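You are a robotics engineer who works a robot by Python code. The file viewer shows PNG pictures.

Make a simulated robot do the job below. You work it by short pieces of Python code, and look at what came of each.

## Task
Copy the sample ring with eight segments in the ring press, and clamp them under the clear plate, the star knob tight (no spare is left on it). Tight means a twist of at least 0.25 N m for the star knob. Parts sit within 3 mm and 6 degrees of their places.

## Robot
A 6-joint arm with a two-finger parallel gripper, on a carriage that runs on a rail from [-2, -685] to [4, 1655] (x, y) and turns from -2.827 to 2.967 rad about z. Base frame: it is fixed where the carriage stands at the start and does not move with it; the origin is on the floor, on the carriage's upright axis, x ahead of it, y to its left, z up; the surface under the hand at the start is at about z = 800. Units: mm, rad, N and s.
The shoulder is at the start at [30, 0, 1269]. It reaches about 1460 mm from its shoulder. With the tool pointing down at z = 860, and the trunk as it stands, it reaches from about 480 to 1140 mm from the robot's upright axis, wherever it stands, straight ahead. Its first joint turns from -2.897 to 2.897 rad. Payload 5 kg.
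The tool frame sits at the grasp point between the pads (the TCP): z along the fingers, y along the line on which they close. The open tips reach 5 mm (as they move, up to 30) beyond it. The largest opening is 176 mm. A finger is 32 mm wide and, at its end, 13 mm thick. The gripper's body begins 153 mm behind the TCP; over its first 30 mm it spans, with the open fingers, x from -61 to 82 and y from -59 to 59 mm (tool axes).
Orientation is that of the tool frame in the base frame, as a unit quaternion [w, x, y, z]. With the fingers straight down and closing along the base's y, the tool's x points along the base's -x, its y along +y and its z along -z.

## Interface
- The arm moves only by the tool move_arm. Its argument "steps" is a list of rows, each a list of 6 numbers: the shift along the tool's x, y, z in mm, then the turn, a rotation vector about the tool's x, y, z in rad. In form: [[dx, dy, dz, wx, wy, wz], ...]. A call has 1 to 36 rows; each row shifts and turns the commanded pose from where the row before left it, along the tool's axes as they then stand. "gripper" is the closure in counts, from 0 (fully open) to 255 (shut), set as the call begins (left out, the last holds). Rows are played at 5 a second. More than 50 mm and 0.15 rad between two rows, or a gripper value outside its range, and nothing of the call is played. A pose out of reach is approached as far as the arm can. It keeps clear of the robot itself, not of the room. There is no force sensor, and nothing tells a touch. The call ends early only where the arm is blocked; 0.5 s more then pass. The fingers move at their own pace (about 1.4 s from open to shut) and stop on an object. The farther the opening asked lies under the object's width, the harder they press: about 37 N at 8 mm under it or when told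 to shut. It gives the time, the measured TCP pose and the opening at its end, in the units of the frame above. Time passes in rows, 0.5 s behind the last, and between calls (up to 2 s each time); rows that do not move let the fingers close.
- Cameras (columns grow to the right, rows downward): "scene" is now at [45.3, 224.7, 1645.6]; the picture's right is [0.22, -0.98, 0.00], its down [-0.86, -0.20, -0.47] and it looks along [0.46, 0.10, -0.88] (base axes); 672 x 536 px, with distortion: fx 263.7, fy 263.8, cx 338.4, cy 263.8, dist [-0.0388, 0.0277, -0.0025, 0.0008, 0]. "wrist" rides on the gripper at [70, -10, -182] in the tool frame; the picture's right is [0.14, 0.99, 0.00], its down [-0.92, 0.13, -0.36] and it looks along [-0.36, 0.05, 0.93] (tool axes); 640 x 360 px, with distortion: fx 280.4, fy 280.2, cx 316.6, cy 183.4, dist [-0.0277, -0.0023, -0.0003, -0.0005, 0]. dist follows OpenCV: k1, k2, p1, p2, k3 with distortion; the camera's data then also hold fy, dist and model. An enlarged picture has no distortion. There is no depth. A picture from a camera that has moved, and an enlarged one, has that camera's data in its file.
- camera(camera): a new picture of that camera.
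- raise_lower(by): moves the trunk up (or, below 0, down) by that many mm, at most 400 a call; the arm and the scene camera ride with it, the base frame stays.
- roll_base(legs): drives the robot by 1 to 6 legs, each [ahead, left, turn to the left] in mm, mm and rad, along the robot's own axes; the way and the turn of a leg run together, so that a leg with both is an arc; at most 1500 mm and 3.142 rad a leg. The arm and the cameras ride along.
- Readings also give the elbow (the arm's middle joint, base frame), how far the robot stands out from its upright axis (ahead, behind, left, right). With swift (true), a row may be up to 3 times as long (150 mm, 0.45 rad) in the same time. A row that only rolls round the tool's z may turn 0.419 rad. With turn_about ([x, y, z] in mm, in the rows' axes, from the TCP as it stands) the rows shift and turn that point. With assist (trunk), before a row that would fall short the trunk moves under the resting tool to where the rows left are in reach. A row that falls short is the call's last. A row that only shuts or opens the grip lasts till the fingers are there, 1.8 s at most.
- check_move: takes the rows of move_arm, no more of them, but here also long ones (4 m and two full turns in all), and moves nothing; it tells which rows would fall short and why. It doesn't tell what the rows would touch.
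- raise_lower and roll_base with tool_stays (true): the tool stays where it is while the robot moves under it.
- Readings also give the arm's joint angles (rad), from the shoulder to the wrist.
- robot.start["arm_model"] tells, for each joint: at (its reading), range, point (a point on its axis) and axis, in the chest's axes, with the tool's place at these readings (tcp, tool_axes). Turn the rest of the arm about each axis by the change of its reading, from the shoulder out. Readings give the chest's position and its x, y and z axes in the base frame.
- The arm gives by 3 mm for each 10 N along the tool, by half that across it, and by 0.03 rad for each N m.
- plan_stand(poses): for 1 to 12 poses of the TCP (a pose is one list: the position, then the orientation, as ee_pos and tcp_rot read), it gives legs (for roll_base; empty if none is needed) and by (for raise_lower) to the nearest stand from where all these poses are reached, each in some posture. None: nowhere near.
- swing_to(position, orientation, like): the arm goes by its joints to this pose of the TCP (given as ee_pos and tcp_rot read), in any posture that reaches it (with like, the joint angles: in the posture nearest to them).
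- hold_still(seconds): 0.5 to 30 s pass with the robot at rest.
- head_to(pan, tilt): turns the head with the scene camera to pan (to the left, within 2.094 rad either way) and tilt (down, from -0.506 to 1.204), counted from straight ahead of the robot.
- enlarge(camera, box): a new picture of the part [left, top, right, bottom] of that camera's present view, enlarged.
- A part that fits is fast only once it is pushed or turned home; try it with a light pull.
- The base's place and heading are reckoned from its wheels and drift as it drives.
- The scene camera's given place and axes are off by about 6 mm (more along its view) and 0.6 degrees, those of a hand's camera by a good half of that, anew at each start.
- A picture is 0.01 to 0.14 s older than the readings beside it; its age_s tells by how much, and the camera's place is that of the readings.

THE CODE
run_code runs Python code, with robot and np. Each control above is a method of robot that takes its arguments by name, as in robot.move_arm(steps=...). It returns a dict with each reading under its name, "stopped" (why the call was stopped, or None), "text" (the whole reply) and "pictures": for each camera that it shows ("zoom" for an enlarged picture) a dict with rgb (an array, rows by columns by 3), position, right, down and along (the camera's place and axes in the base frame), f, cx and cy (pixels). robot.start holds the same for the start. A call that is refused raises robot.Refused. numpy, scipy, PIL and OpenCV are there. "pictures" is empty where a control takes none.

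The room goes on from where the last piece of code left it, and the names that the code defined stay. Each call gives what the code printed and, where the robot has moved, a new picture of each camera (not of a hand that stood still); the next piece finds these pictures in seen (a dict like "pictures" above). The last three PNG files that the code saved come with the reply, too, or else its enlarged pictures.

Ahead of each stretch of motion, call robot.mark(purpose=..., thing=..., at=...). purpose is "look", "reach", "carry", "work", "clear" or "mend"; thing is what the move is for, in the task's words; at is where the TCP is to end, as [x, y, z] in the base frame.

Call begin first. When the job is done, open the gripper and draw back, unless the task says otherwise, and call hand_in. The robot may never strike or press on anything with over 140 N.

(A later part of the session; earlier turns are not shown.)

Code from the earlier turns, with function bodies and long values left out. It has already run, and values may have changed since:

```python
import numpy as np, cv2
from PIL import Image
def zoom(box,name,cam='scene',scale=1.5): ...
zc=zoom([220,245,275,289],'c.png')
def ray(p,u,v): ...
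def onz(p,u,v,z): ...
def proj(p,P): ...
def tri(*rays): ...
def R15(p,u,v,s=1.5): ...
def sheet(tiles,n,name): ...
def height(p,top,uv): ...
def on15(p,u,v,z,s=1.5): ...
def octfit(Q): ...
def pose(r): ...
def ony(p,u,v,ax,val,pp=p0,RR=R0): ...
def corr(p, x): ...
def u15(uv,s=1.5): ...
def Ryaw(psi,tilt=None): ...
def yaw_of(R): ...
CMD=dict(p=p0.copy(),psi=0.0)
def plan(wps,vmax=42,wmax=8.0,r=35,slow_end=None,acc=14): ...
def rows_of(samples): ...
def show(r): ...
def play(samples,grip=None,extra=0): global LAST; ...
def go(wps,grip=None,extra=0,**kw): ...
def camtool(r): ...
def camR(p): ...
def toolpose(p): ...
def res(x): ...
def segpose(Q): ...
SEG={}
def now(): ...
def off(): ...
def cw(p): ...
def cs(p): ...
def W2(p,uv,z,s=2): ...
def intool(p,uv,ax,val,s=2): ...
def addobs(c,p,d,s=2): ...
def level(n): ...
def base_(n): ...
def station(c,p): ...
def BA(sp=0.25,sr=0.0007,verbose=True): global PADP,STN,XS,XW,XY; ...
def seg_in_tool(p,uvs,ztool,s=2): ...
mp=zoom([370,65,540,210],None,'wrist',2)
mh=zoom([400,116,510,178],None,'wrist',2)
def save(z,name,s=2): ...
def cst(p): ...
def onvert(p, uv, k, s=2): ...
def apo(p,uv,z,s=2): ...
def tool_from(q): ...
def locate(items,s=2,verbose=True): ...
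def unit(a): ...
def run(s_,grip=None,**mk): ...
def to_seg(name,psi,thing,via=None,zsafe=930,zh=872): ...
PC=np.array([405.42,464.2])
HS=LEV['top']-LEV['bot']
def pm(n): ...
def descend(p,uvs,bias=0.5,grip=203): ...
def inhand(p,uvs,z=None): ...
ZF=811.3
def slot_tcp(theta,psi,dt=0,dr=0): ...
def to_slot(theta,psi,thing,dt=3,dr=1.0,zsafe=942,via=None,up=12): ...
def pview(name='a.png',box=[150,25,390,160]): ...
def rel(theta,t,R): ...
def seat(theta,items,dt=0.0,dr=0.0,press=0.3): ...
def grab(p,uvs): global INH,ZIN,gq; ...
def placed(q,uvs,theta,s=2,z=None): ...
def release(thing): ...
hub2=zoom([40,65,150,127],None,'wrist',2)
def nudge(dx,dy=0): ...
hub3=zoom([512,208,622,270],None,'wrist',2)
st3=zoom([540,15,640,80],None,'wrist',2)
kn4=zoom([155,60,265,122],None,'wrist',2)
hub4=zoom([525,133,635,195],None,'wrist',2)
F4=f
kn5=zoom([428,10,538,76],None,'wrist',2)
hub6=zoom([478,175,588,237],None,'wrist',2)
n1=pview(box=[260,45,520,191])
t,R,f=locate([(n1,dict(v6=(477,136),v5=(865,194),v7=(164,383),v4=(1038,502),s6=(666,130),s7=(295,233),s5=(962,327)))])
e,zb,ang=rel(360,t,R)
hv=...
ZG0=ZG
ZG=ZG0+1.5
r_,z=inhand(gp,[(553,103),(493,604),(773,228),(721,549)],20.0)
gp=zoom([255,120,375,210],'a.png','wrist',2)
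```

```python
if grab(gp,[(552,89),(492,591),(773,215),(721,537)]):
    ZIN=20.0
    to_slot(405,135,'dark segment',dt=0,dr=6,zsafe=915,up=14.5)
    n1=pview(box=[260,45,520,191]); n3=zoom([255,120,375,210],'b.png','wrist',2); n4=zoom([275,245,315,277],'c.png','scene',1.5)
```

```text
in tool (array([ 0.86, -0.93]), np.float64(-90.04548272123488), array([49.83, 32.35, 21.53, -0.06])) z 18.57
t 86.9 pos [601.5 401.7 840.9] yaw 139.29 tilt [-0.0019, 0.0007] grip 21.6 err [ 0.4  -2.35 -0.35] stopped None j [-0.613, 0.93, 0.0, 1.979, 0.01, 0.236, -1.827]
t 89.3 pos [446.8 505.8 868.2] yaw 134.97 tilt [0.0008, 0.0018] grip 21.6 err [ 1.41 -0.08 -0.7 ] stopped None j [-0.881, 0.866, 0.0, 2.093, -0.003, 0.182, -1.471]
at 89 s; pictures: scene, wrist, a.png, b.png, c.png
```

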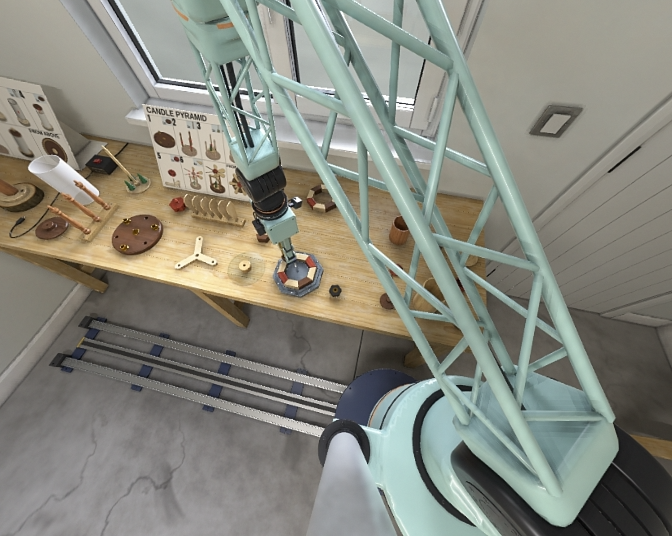

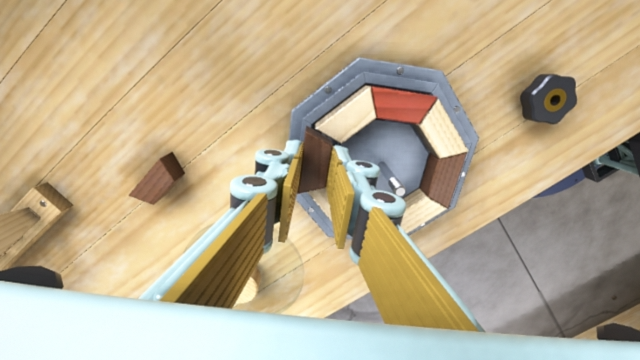

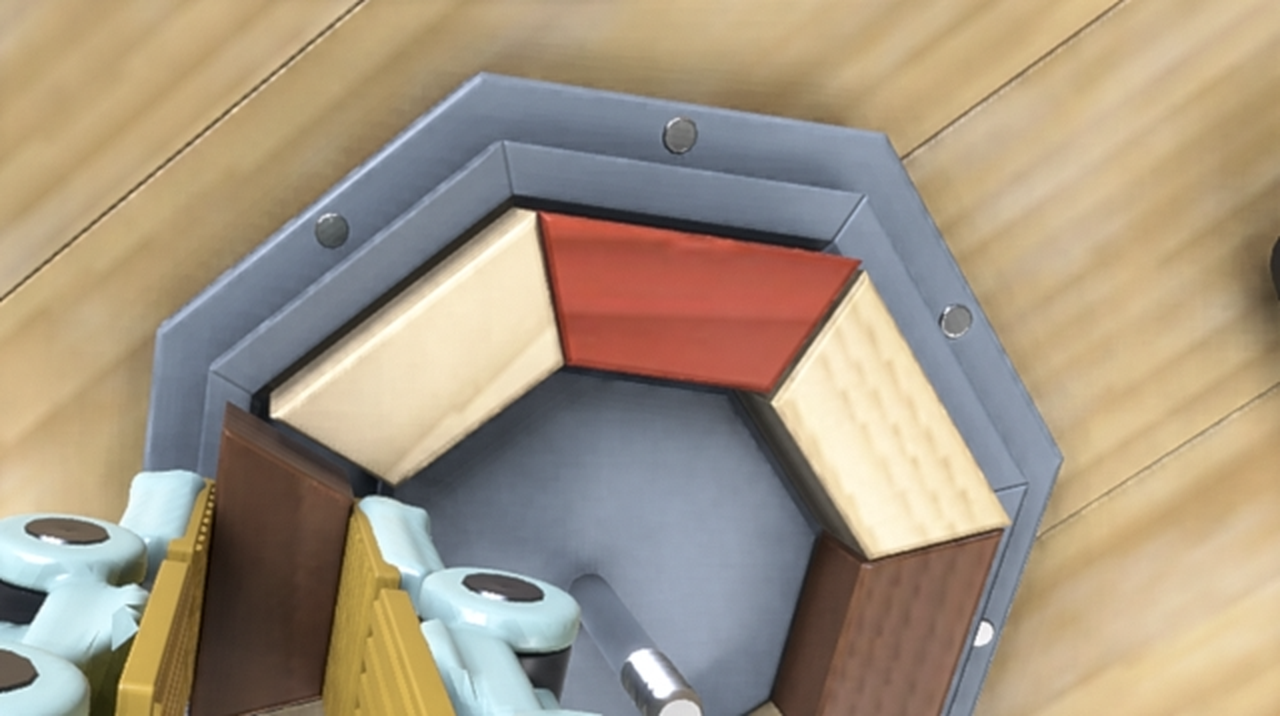

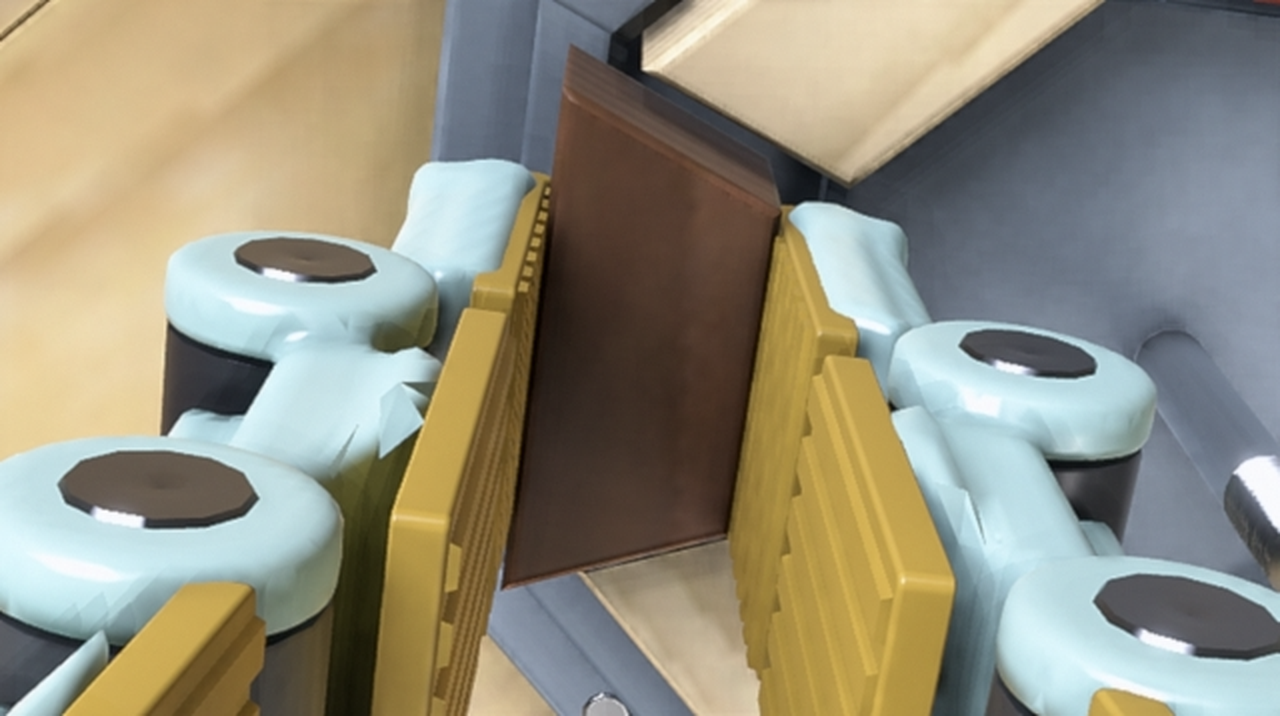

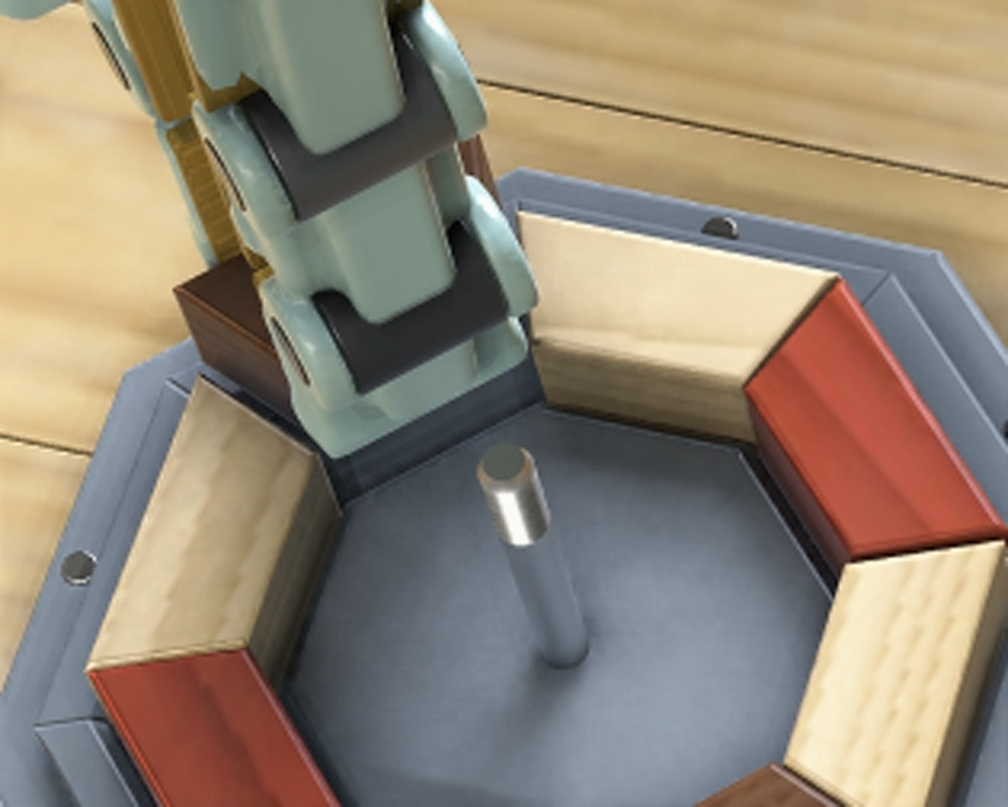

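```python
INH,ZIN=inhand(n3,[(562,88),(501,590),(781,214),(728,536)],20.0)
it=[(n1,dict(v7=(503,140),v6=(867,193),v0=(210,369),v5=(1028,485),s7=(680,135),s0=(332,230),s6=(956,320)))]
t,R,f=locate(it); rel(45,t,R)
placed(f(n1),[(537,212),(269,416),(564,363),(392,487)],0)
for uv in ((640,69),(849,186),(578,573)):
    X=onz(f(n3),*u15(uv,2),ZF+HS)[:2]-PC; print('neighbour corner: radial %.2f tangential %.2f'%(X@unit(45),X@unit(135)))
for uv in ((201,373),(319,452),(519,211),(532,341)):
    X=onz(cs(n4),*u15(uv,1.5),ZF+HS)[:2]-PC; print('scene: radial %.2f tangential %.2f'%(X@unit(45),X@unit(135)))
```

```text
in tool (array([ 0.61, -0.09]), np.float64(-90.0005941811775), array([50.17, 32.58, 21.49, -0.07])) z 20.0
corr [-0.58 -0.99  0.24] [-0.    0.    0.12] rms px 0.37 tool [445.83 504.95 866.81] yaw 135.04 minus cmd [ 0.44 -0.93 -2.09]
radial 6.45 tangential -0.46 bottom 824.11 angle 0.04
slot 0 radial -0.03 tangential -0.62 angle -0.11 [51.06 33.13 21.37  0.07]
neighbour corner: radial 61.25 tangential -25.94
neighbour corner: radial 39.36 tangential -17.39
neighbour corner: radial 60.60 tangential 27.18
scene: radial 61.48 tangential 26.06
scene: radial 40.23 tangential 17.19
scene: radial 61.05 tangential -26.84
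scene: radial 40.13 tangential -18.11
at 89 s; pictures: none, as the robot has not moved
```

```python
e,zb,ang=rel(45,t,R); d=0.1*unit(135)+0.45*unit(45)-e
tgt=np.r_[CMD['p'][:2]+d,ZF+HS+ZIN+0.5,CMD['psi']]; mid=tgt.copy(); mid[2]+=12
go([mid,tgt],vmax=4,acc=3,r=2)
n1=pview(box=[260,45,520,191]); n3=zoom([255,120,375,210],'b.png','wrist',2)
```

```text
radial 6.45 tangential -0.46 bottom 824.11 angle 0.04
t 90.7 pos [441.9 499.6 855.1] yaw 134.97 tilt [0.0034, 0.0029] grip 21.6 err [ 1.16 -2.44  0.6 ] stopped None j [-0.881, 0.883, 0.0, 2.105, -0.002, 0.15, -1.473]
at 91 s; pictures: scene, wrist, a.png, b.png
```

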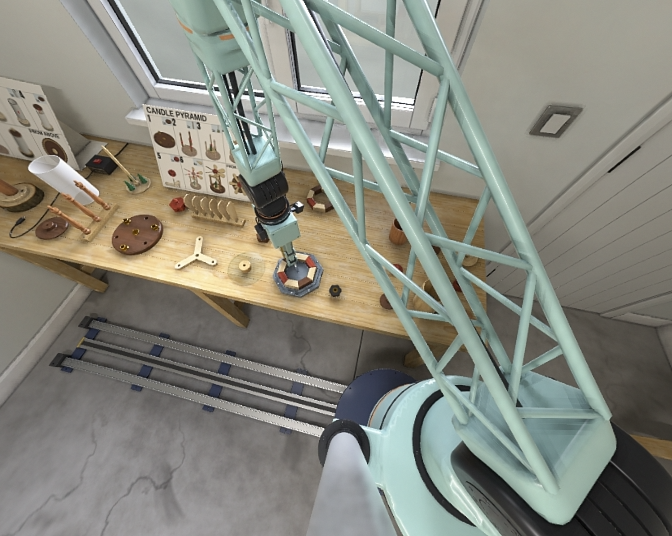

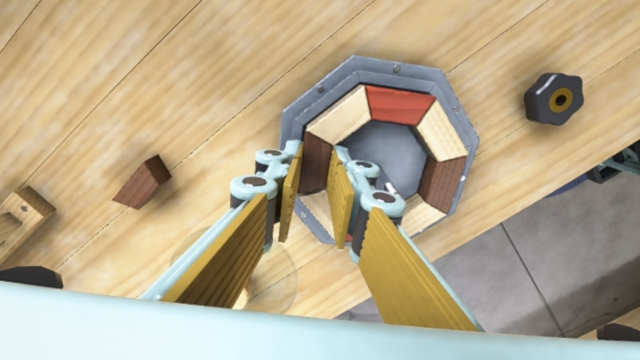

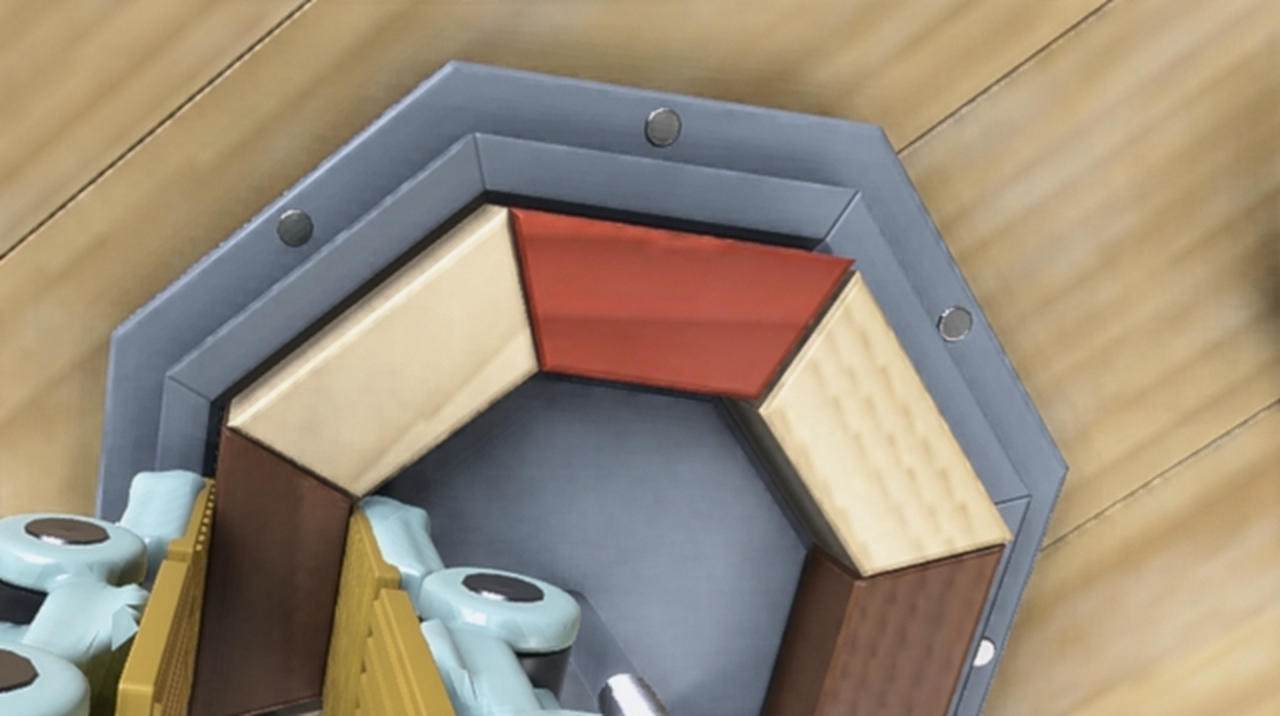

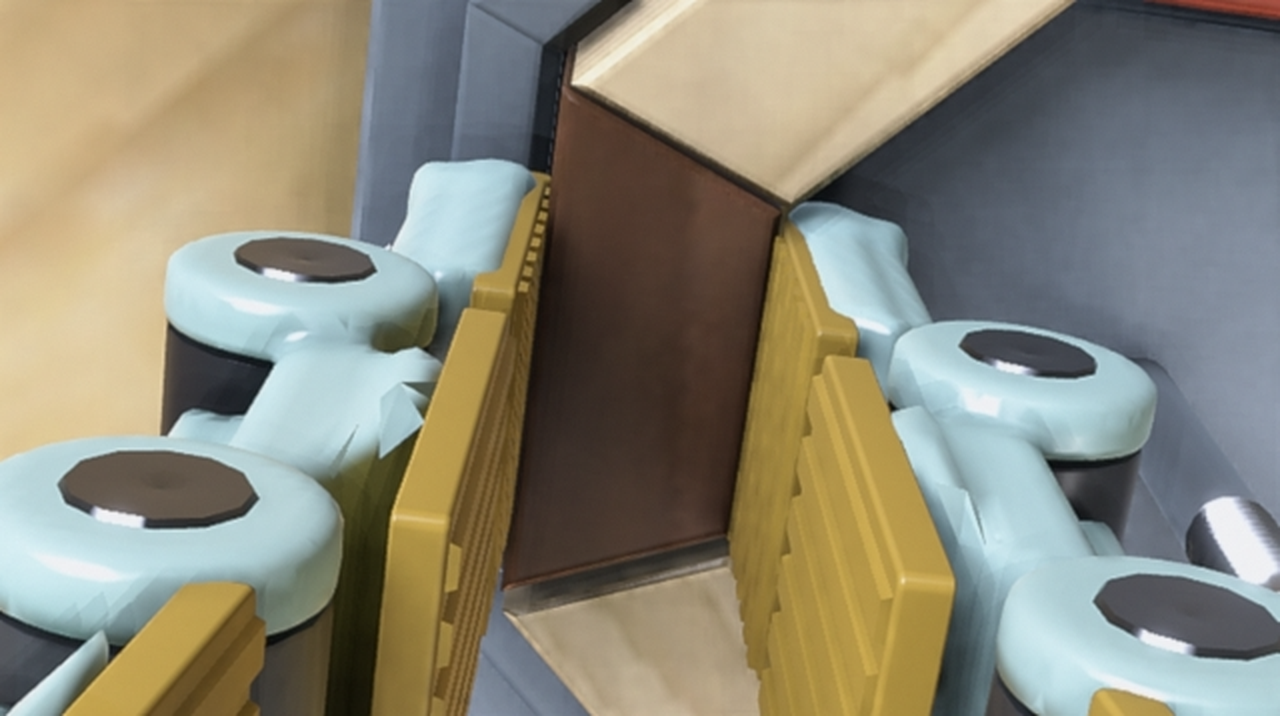

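```python
t,R,f=locate([(n1,dict(v7=(475,132),v6=(861,190),v0=(166,374),v5=(1032,495),s7=(663,126),s0=(294,227),s6=(955,323)))]); e,zb,ang=rel(45,t,R)
if zb<812.4: release('dark segment')
def up(z,s=1): 
    im=Image.fromarray(z['rgb']); return np.array(im.resize((int(im.width*s),int(im.height*s)),Image.LANCZOS))
sheet([up(z) for z in (mh,hub2,hub3,hub6)],2,'a.png'); save(hub4,'b.png'); save(mp,'c.png')
```

```text
corr [-0.5   0.95  1.21] [-0.01  0.01  0.06] rms px 0.36 tool [441.14 500.33 853.65] yaw 135.07 minus cmd [ 0.4  -1.71 -0.85]
radial -0.16 tangential -0.35 bottom 810.95 angle 0.07
t 91.3 pos [441.9 499.6 855. ] yaw 134.97 tilt [0.0008, 0.0018] grip 27.6 err [ 1.16 -2.44  0.5 ] stopped None j [-0.883, 0.883, 0.0, 2.105, -0.007, 0.152, -1.466]
at 91 s; pictures: scene, wrist, a.png, b.png, c.png
```

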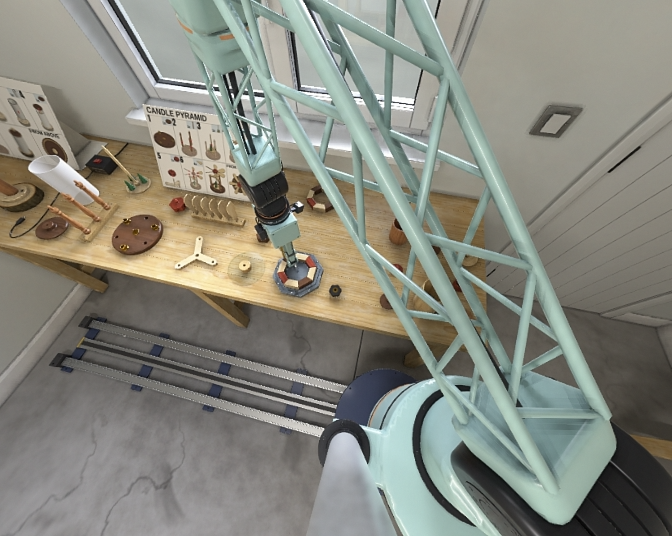

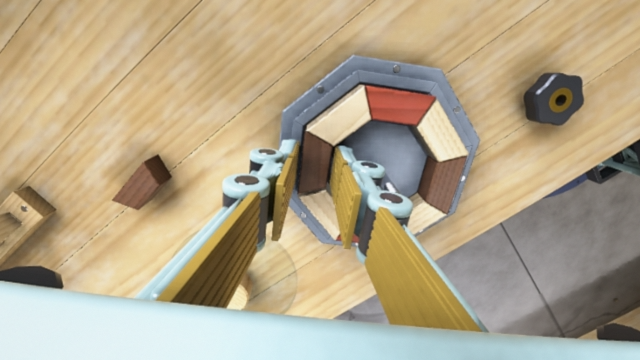

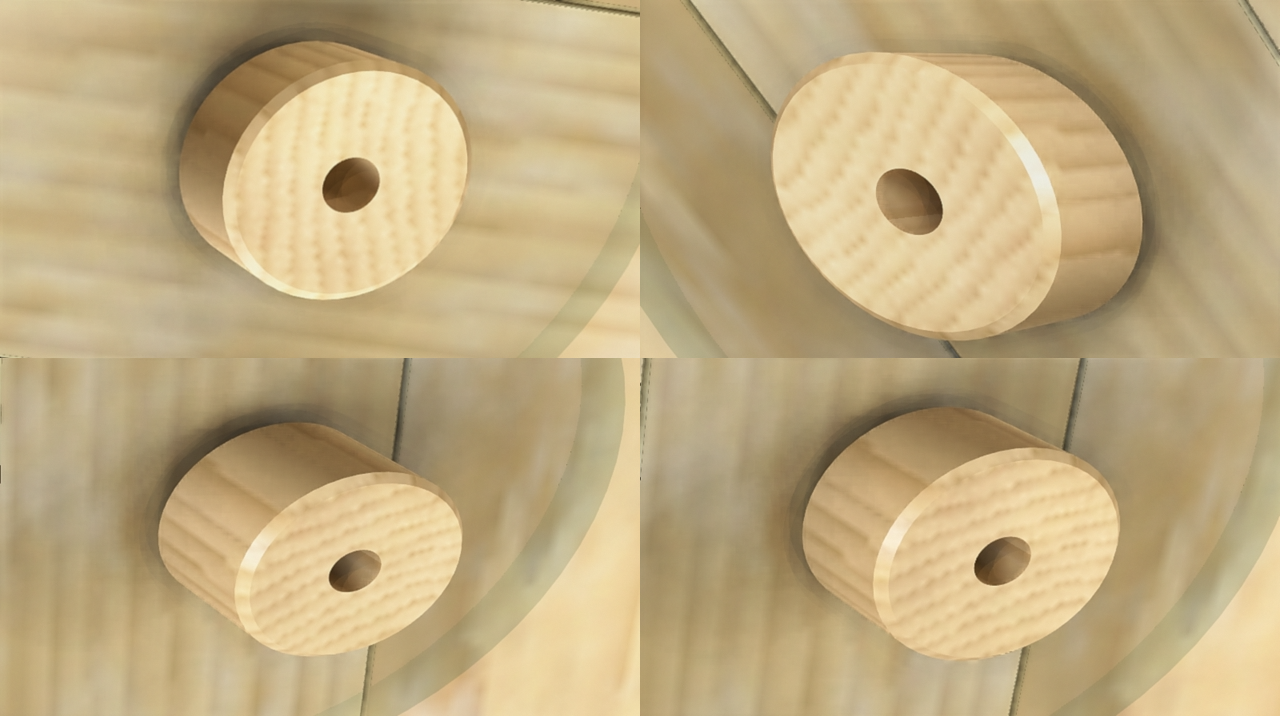

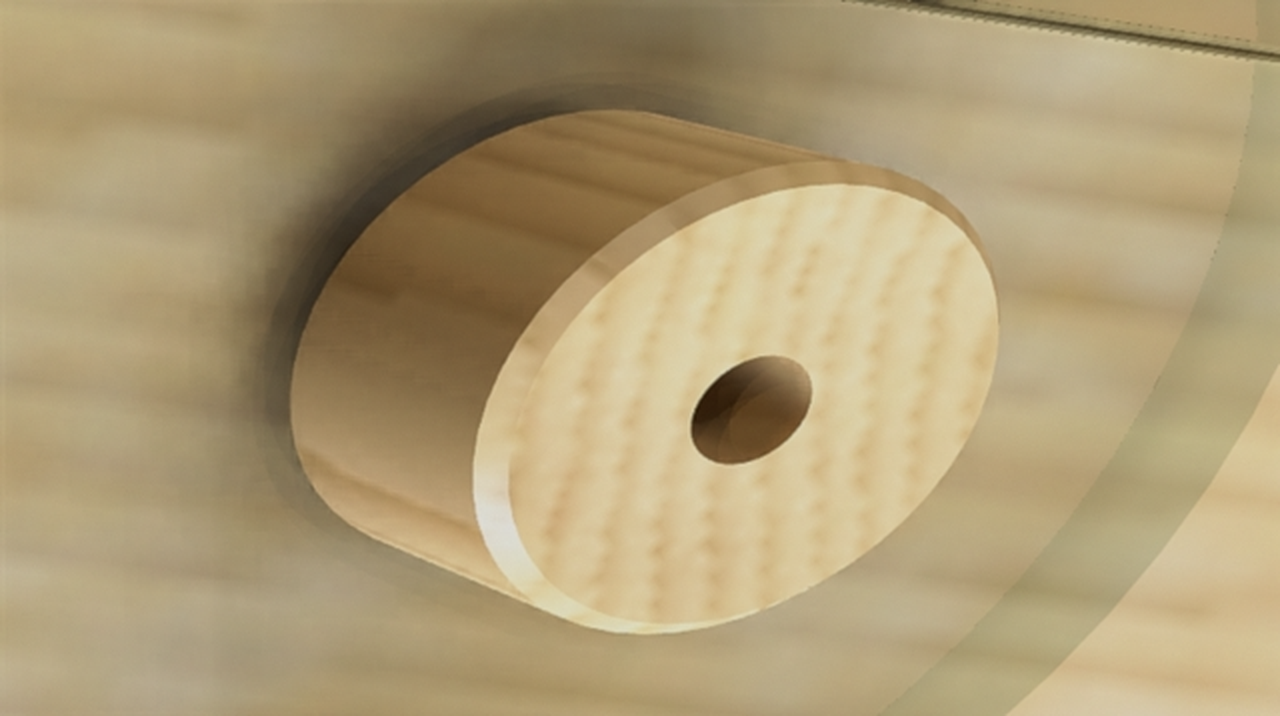

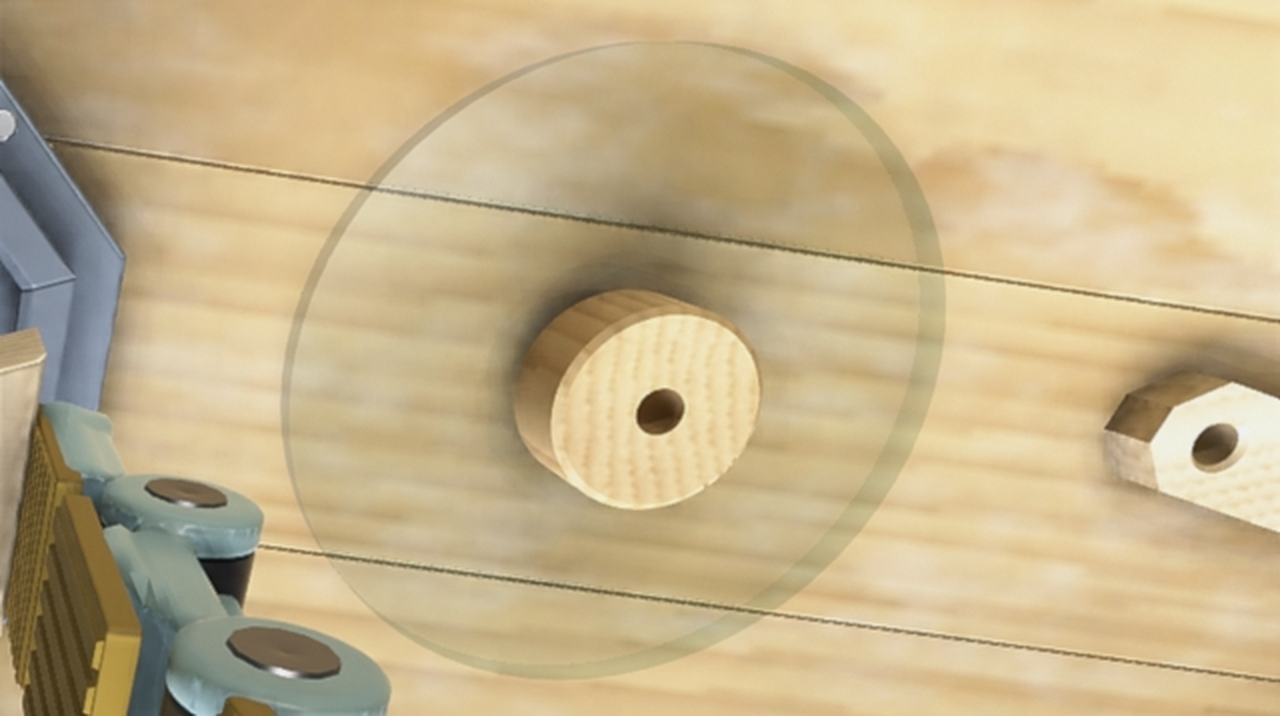

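```python
rays=[ray(cst(mh),351,185),ray(cw(hub2),909.5-640,201.5),ray(cw(hub3),355,571-358),ray(cw(hub6),1002.5-640,561-358),ray(F4(hub4),*u15((751.5,409),2)),ray(cs(zc),*u15((448,370)))]
HUB,e=tri(*rays); print(HUB,e)
def circ(q,uvs,z,s=2):
    X=np.array([onz(q,*u15(uv,s),z)[:2] for uv in uvs]); A=np.c_[2*X,np.ones(len(X))]; c=np.linalg.lstsq(A,(X**2).sum(1),rcond=None)[0]; r=np.sqrt(c[2]+c[0]**2+c[1]**2); return c[:2],round(r,2),round(np.std(np.linalg.norm(X-c[:2],axis=1)),2)
q=F4(hub4)
print('bore',circ(q,[(691,425),(812,390),(775,355),(730,464),(720,375),(790,438)],HUB[2]))
print('top',circ(q,[(509,480),(845,183),(998,320),(660,625),(620,273),(900,500+58)],HUB[2]))
print('side top',circ(q,[(473,478),(830,159),(600,249),(520,597),(700,190)],HUB[2]-1.5))
for z in (802,804,806): print('bottom',z,circ(q,[(291,400),(610,109),(400,196),(340,520),(500,132)],z))
q=cst(mp)
for z in (798,804): print('plate',z,circ(q,[(281,400),(680,40),(946,300),(570,680),(370,185),(830,85),(800,590),(350,595)],z))
sheet([up(z) for z in (kn4,kn5)],1,'a.png'); save(kn4,'b.png'); save(st3,'c.png')
```

```text
[384.5  650.01 825.2 ] [0.46, 1.04, 0.38, 0.81, 0.5, 0.61]
bore (array([384.33, 650.63]), np.float64(4.61), np.float64(0.03))
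top (array([384.79, 651.45]), np.float64(19.01), np.float64(0.76))
side top (array([384.52, 650.99]), np.float64(20.33), np.float64(0.08))
bottom 802 (array([384.94, 654.09]), np.float64(20.48), np.float64(0.07))
bottom 804 (array([384.62, 652.05]), np.float64(20.31), np.float64(0.07))
bottom 806 (array([384.29, 650.01]), np.float64(20.15), np.float64(0.07))
plate 798 (array([385.68, 653.17]), np.float64(68.22), np.float64(0.32))
plate 804 (array([384.73, 650.07]), np.float64(66.76), np.float64(0.31))
at 91 s; pictures: a.png, b.png, c.png
```

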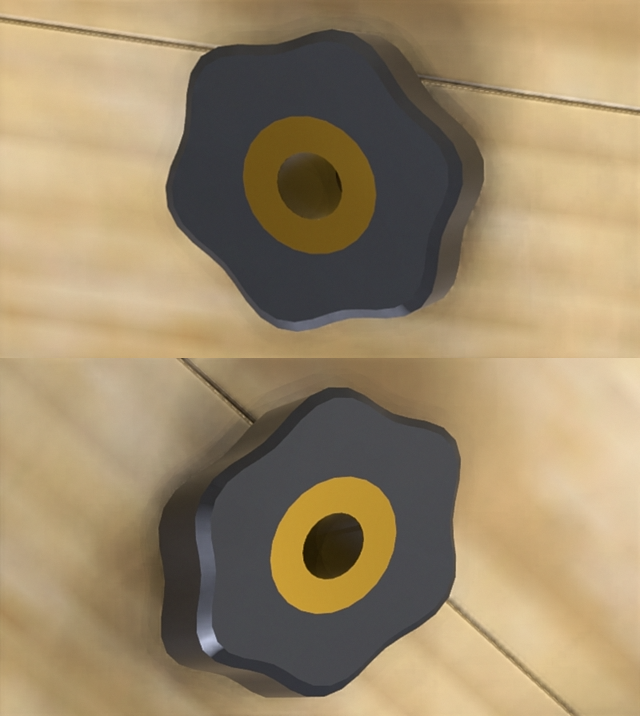

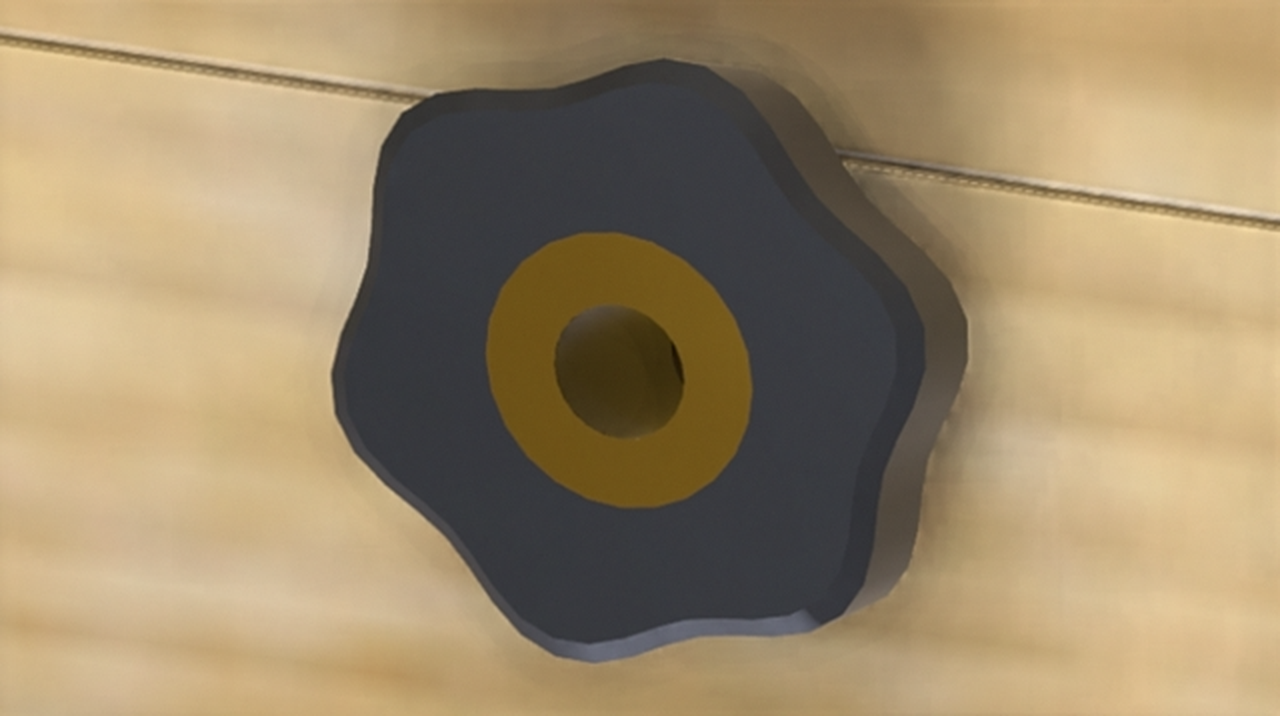

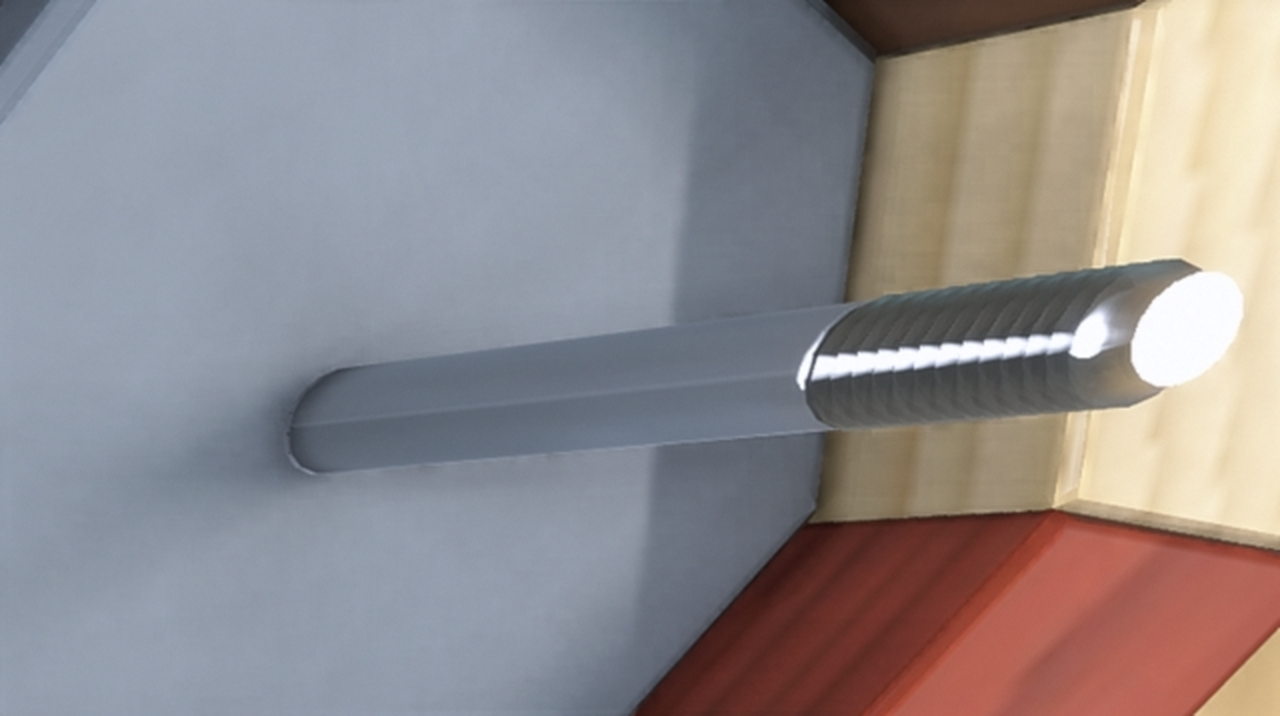

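```python
p=CMD['p'].copy()
go([(p[0],p[1],895,CMD['psi'])],vmax=25,acc=10)
g=np.array([384.5,650.4])-np.array([-0.6,-0.6])
s_=plan([(p[0]-5,p[1]+22,915,137),(g[0],g[1],905,150),(g[0],g[1],841.5,150)],r=[15,35],slow_end=(20,12))
run(s_,grip=168,purpose='reach',thing='clear plate',at=[384.5,650.4,841])
gp=zoom([240,110,400,210],'a.png','wrist',2); rg=zoom([270,248,330,300],'b.png','scene',1.5)
```

```text
t 92.6 pos [441.7 500.9 894.2] yaw 134.97 tilt [0.0026, 0.0011] grip 27.6 err [ 0.96 -1.14 -0.8 ] stopped None j [-0.885, 0.82, 0.0, 2.114, -0.005, 0.206, -1.466]
t 94.8 pos [385.9 649.8 838.9] yaw 149.98 tilt [-0.0024, -0.0014] grip 59.5 err [ 0.8 -1.2 -2.6] stopped None j [-1.07, 0.955, 0.0, 1.878, 0.002, 0.309, -1.552]
at 95 s; pictures: scene, wrist, a.png, b.png
```

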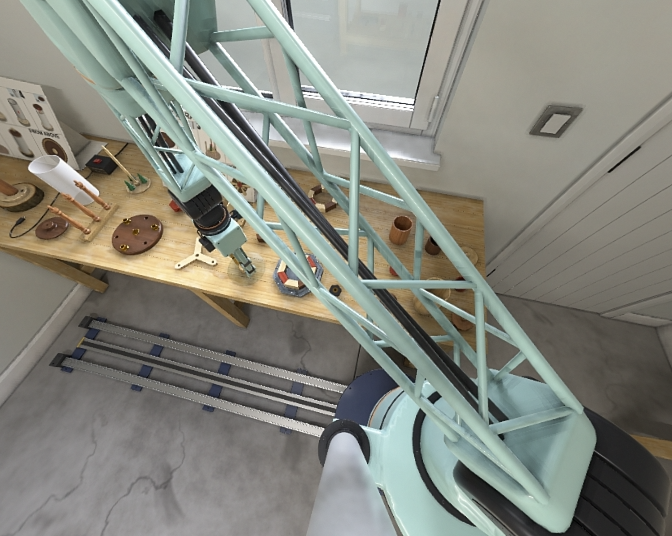

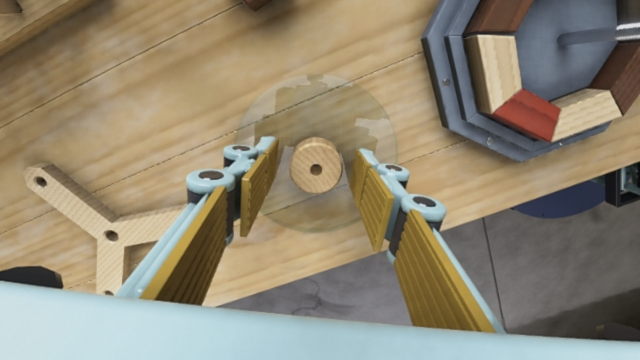

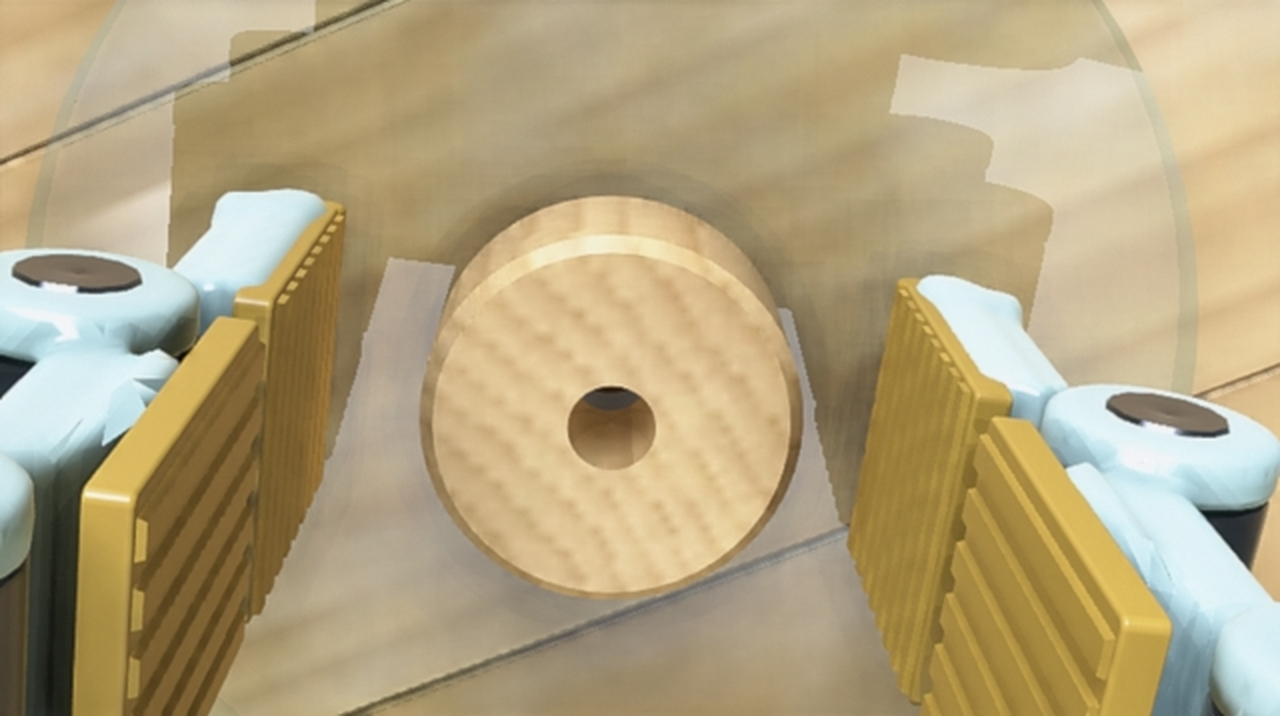

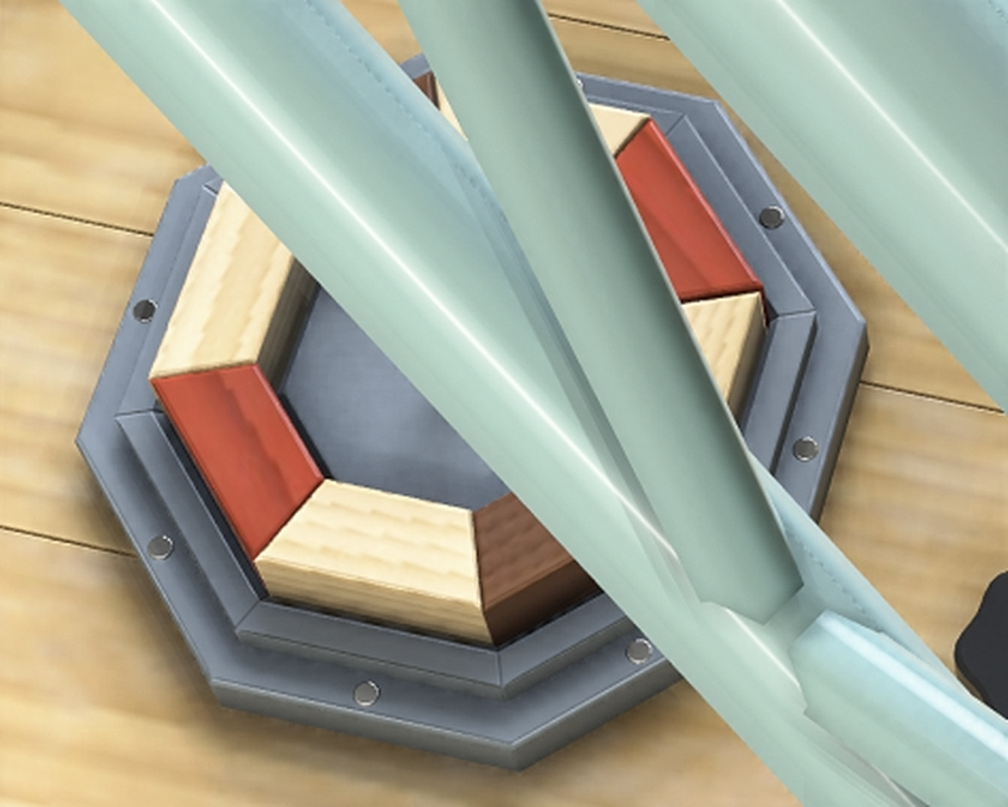

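```python
ZH=840.6-HUB[2]
print('bore in tool',intool(gp,(611,427),2,ZH), toolpose(gp)[0])
r=play([],grip=205,extra=1)
gq=zoom([240,110,400,210],'c.png','wrist',2)
if 39<r['grip_width']<42:
    p=CMD['p'].copy(); g=PC-np.array([-0.2,-0.8])
    s_=plan([(p[0],p[1],945,150),(g[0],g[1],945,170),(g[0],g[1],926.5,170)],r=[35,14],vmax=35,acc=10,slow_end=(12,7))
    run(s_,purpose='carry',thing='clear plate',at=[float(PC[0]),float(PC[1]),876.6])
    n1=zoom([200,45,440,180],'a.png','wrist',2); n3=zoom([240,110,400,210],'b.png','wrist',2)
```

```text
bore in tool [-0.78  0.63 15.4 ] [385.28 650.41 839.52]
t 95.8 pos [385.8 649.7 839.2] yaw 149.98 tilt [0.0, -0.0] grip 39.6 err [ 0.7 -1.3 -2.3] stopped None j [-1.07, 0.953, 0.0, 1.88, 0.003, 0.307, -1.552]
t 98.8 pos [407.1 464.3 925.5] yaw 169.90 tilt [0.0002, 0.002] grip 39.6 err [ 1.48 -0.7  -1.  ] stopped None j [-0.888, 0.747, 0.0, 2.225, 0.002, 0.169, -2.08]
at 99 s; pictures: scene, wrist, c.png, a.png, b.png
```

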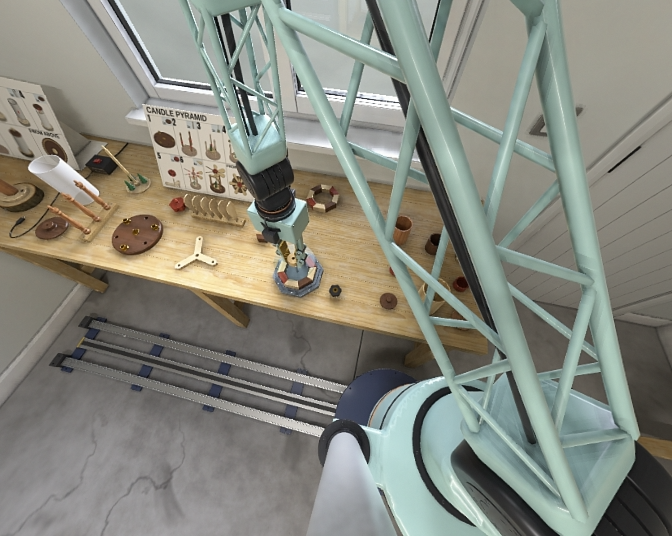

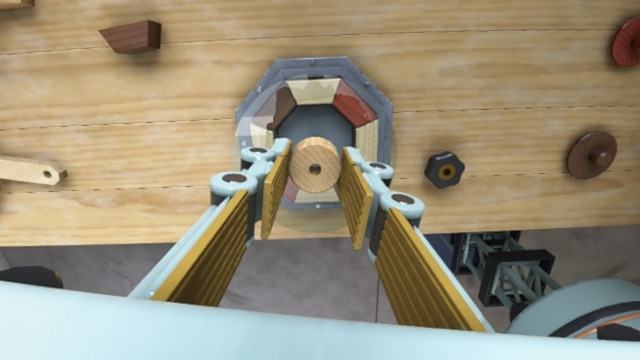

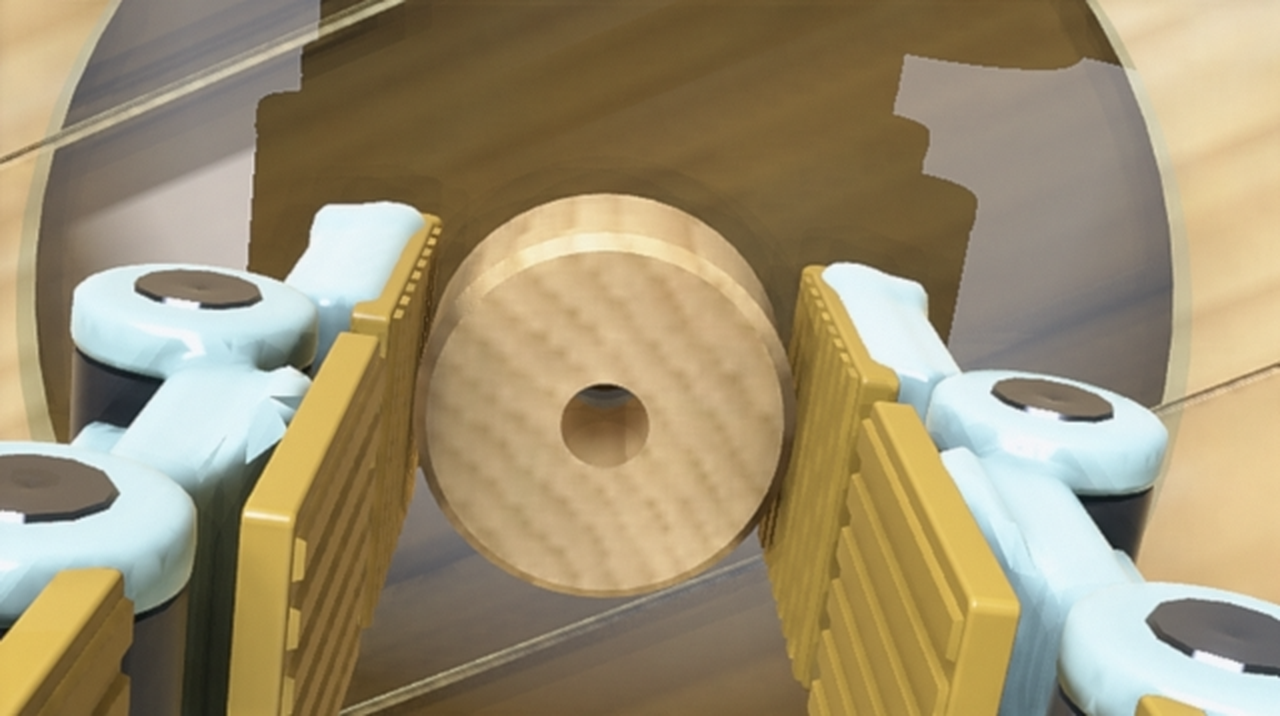

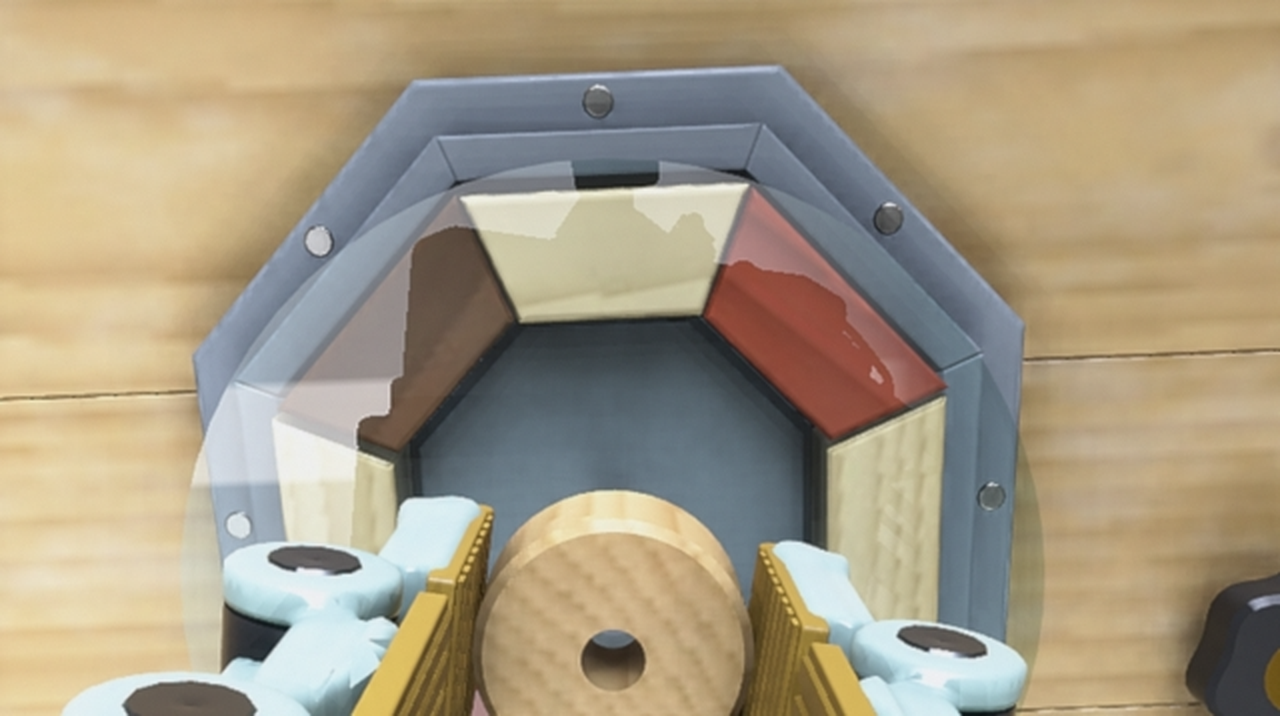

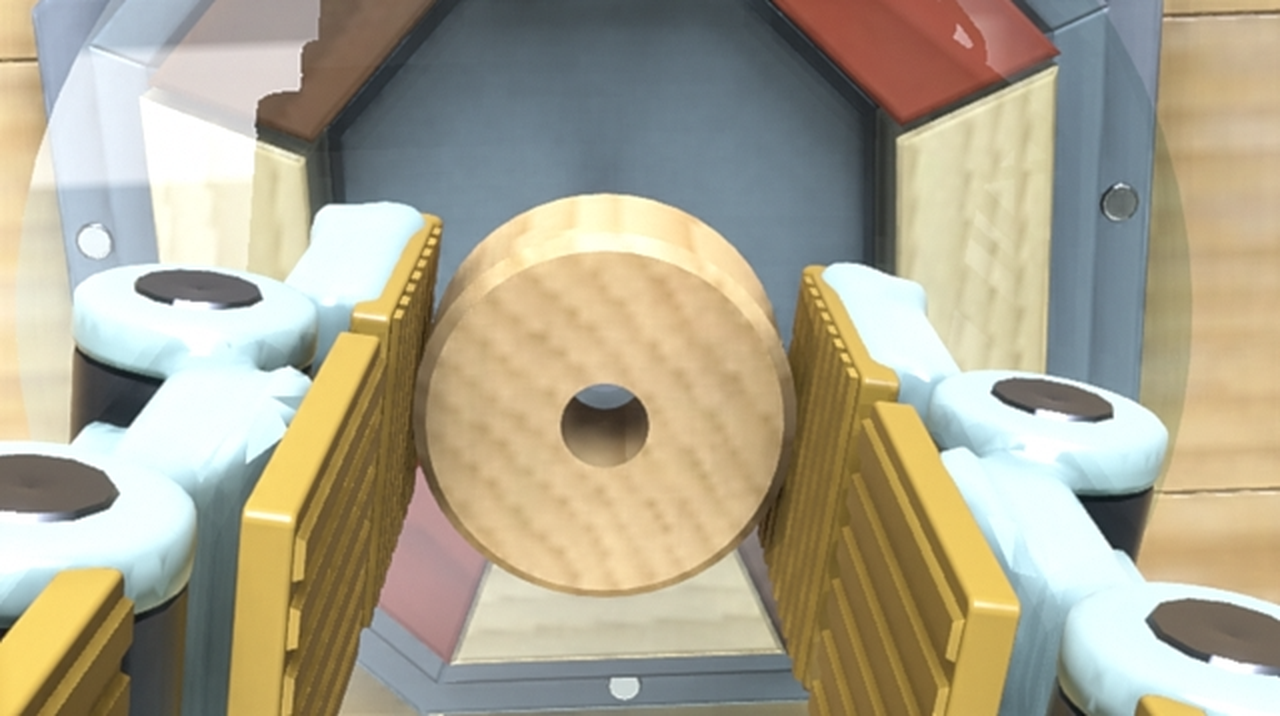

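```python
it=[(n1,dict(v0=(437,136),v7=(763,123),v6=(981,353),v1=(237,381),s0=(598,101),s1=(318,241),s7=(889,218),s6=(991,496),s2=(238,524))),(n3,dict(s4=(624,687)))]
t,R,f=locate(it)
for ZH in (14.3,15.4):
    b=intool(n3,(605,425),2,ZH); B=t+R@(b+[0,0,27]); print(b,'bore bottom',B,'to stud',np.array([405.3,464.15])-B[:2])
    pts=np.array([intool(n3,uv,2,ZH+1.5)[:2] for uv in ((414,420),(796,425),(605,232),(605,596),(470,290),(745,295))]); A=np.c_[2*pts,np.ones(6)]; c=np.linalg.lstsq(A,(pts**2).sum(1),rcond=None)[0]; print(c[:2],np.sqrt(c[2]+c[0]**2+c[1]**2))
n4=zoom([275,240,319,280],'a.png','scene',1.5)
```

```text
corr [-1.06 -0.13  0.49] [-0.   -0.01  0.09] rms px 0.54 tool [406.52 464.24 925.09] yaw 170.12 minus cmd [ 0.9  -0.76 -1.41]
[-0.29 -0.07 14.3 ] bore bottom [406.31 464.33 883.79] to stud [-1.01 -0.18]
[-0.39 -0.04] 19.836679839988427
[-0.65 -0.02 15.4 ] bore bottom [405.95 464.34 882.69] to stud [-0.65 -0.19]
[-0.75  0.01] 19.946753491593523
at 99 s; pictures: a.png
```

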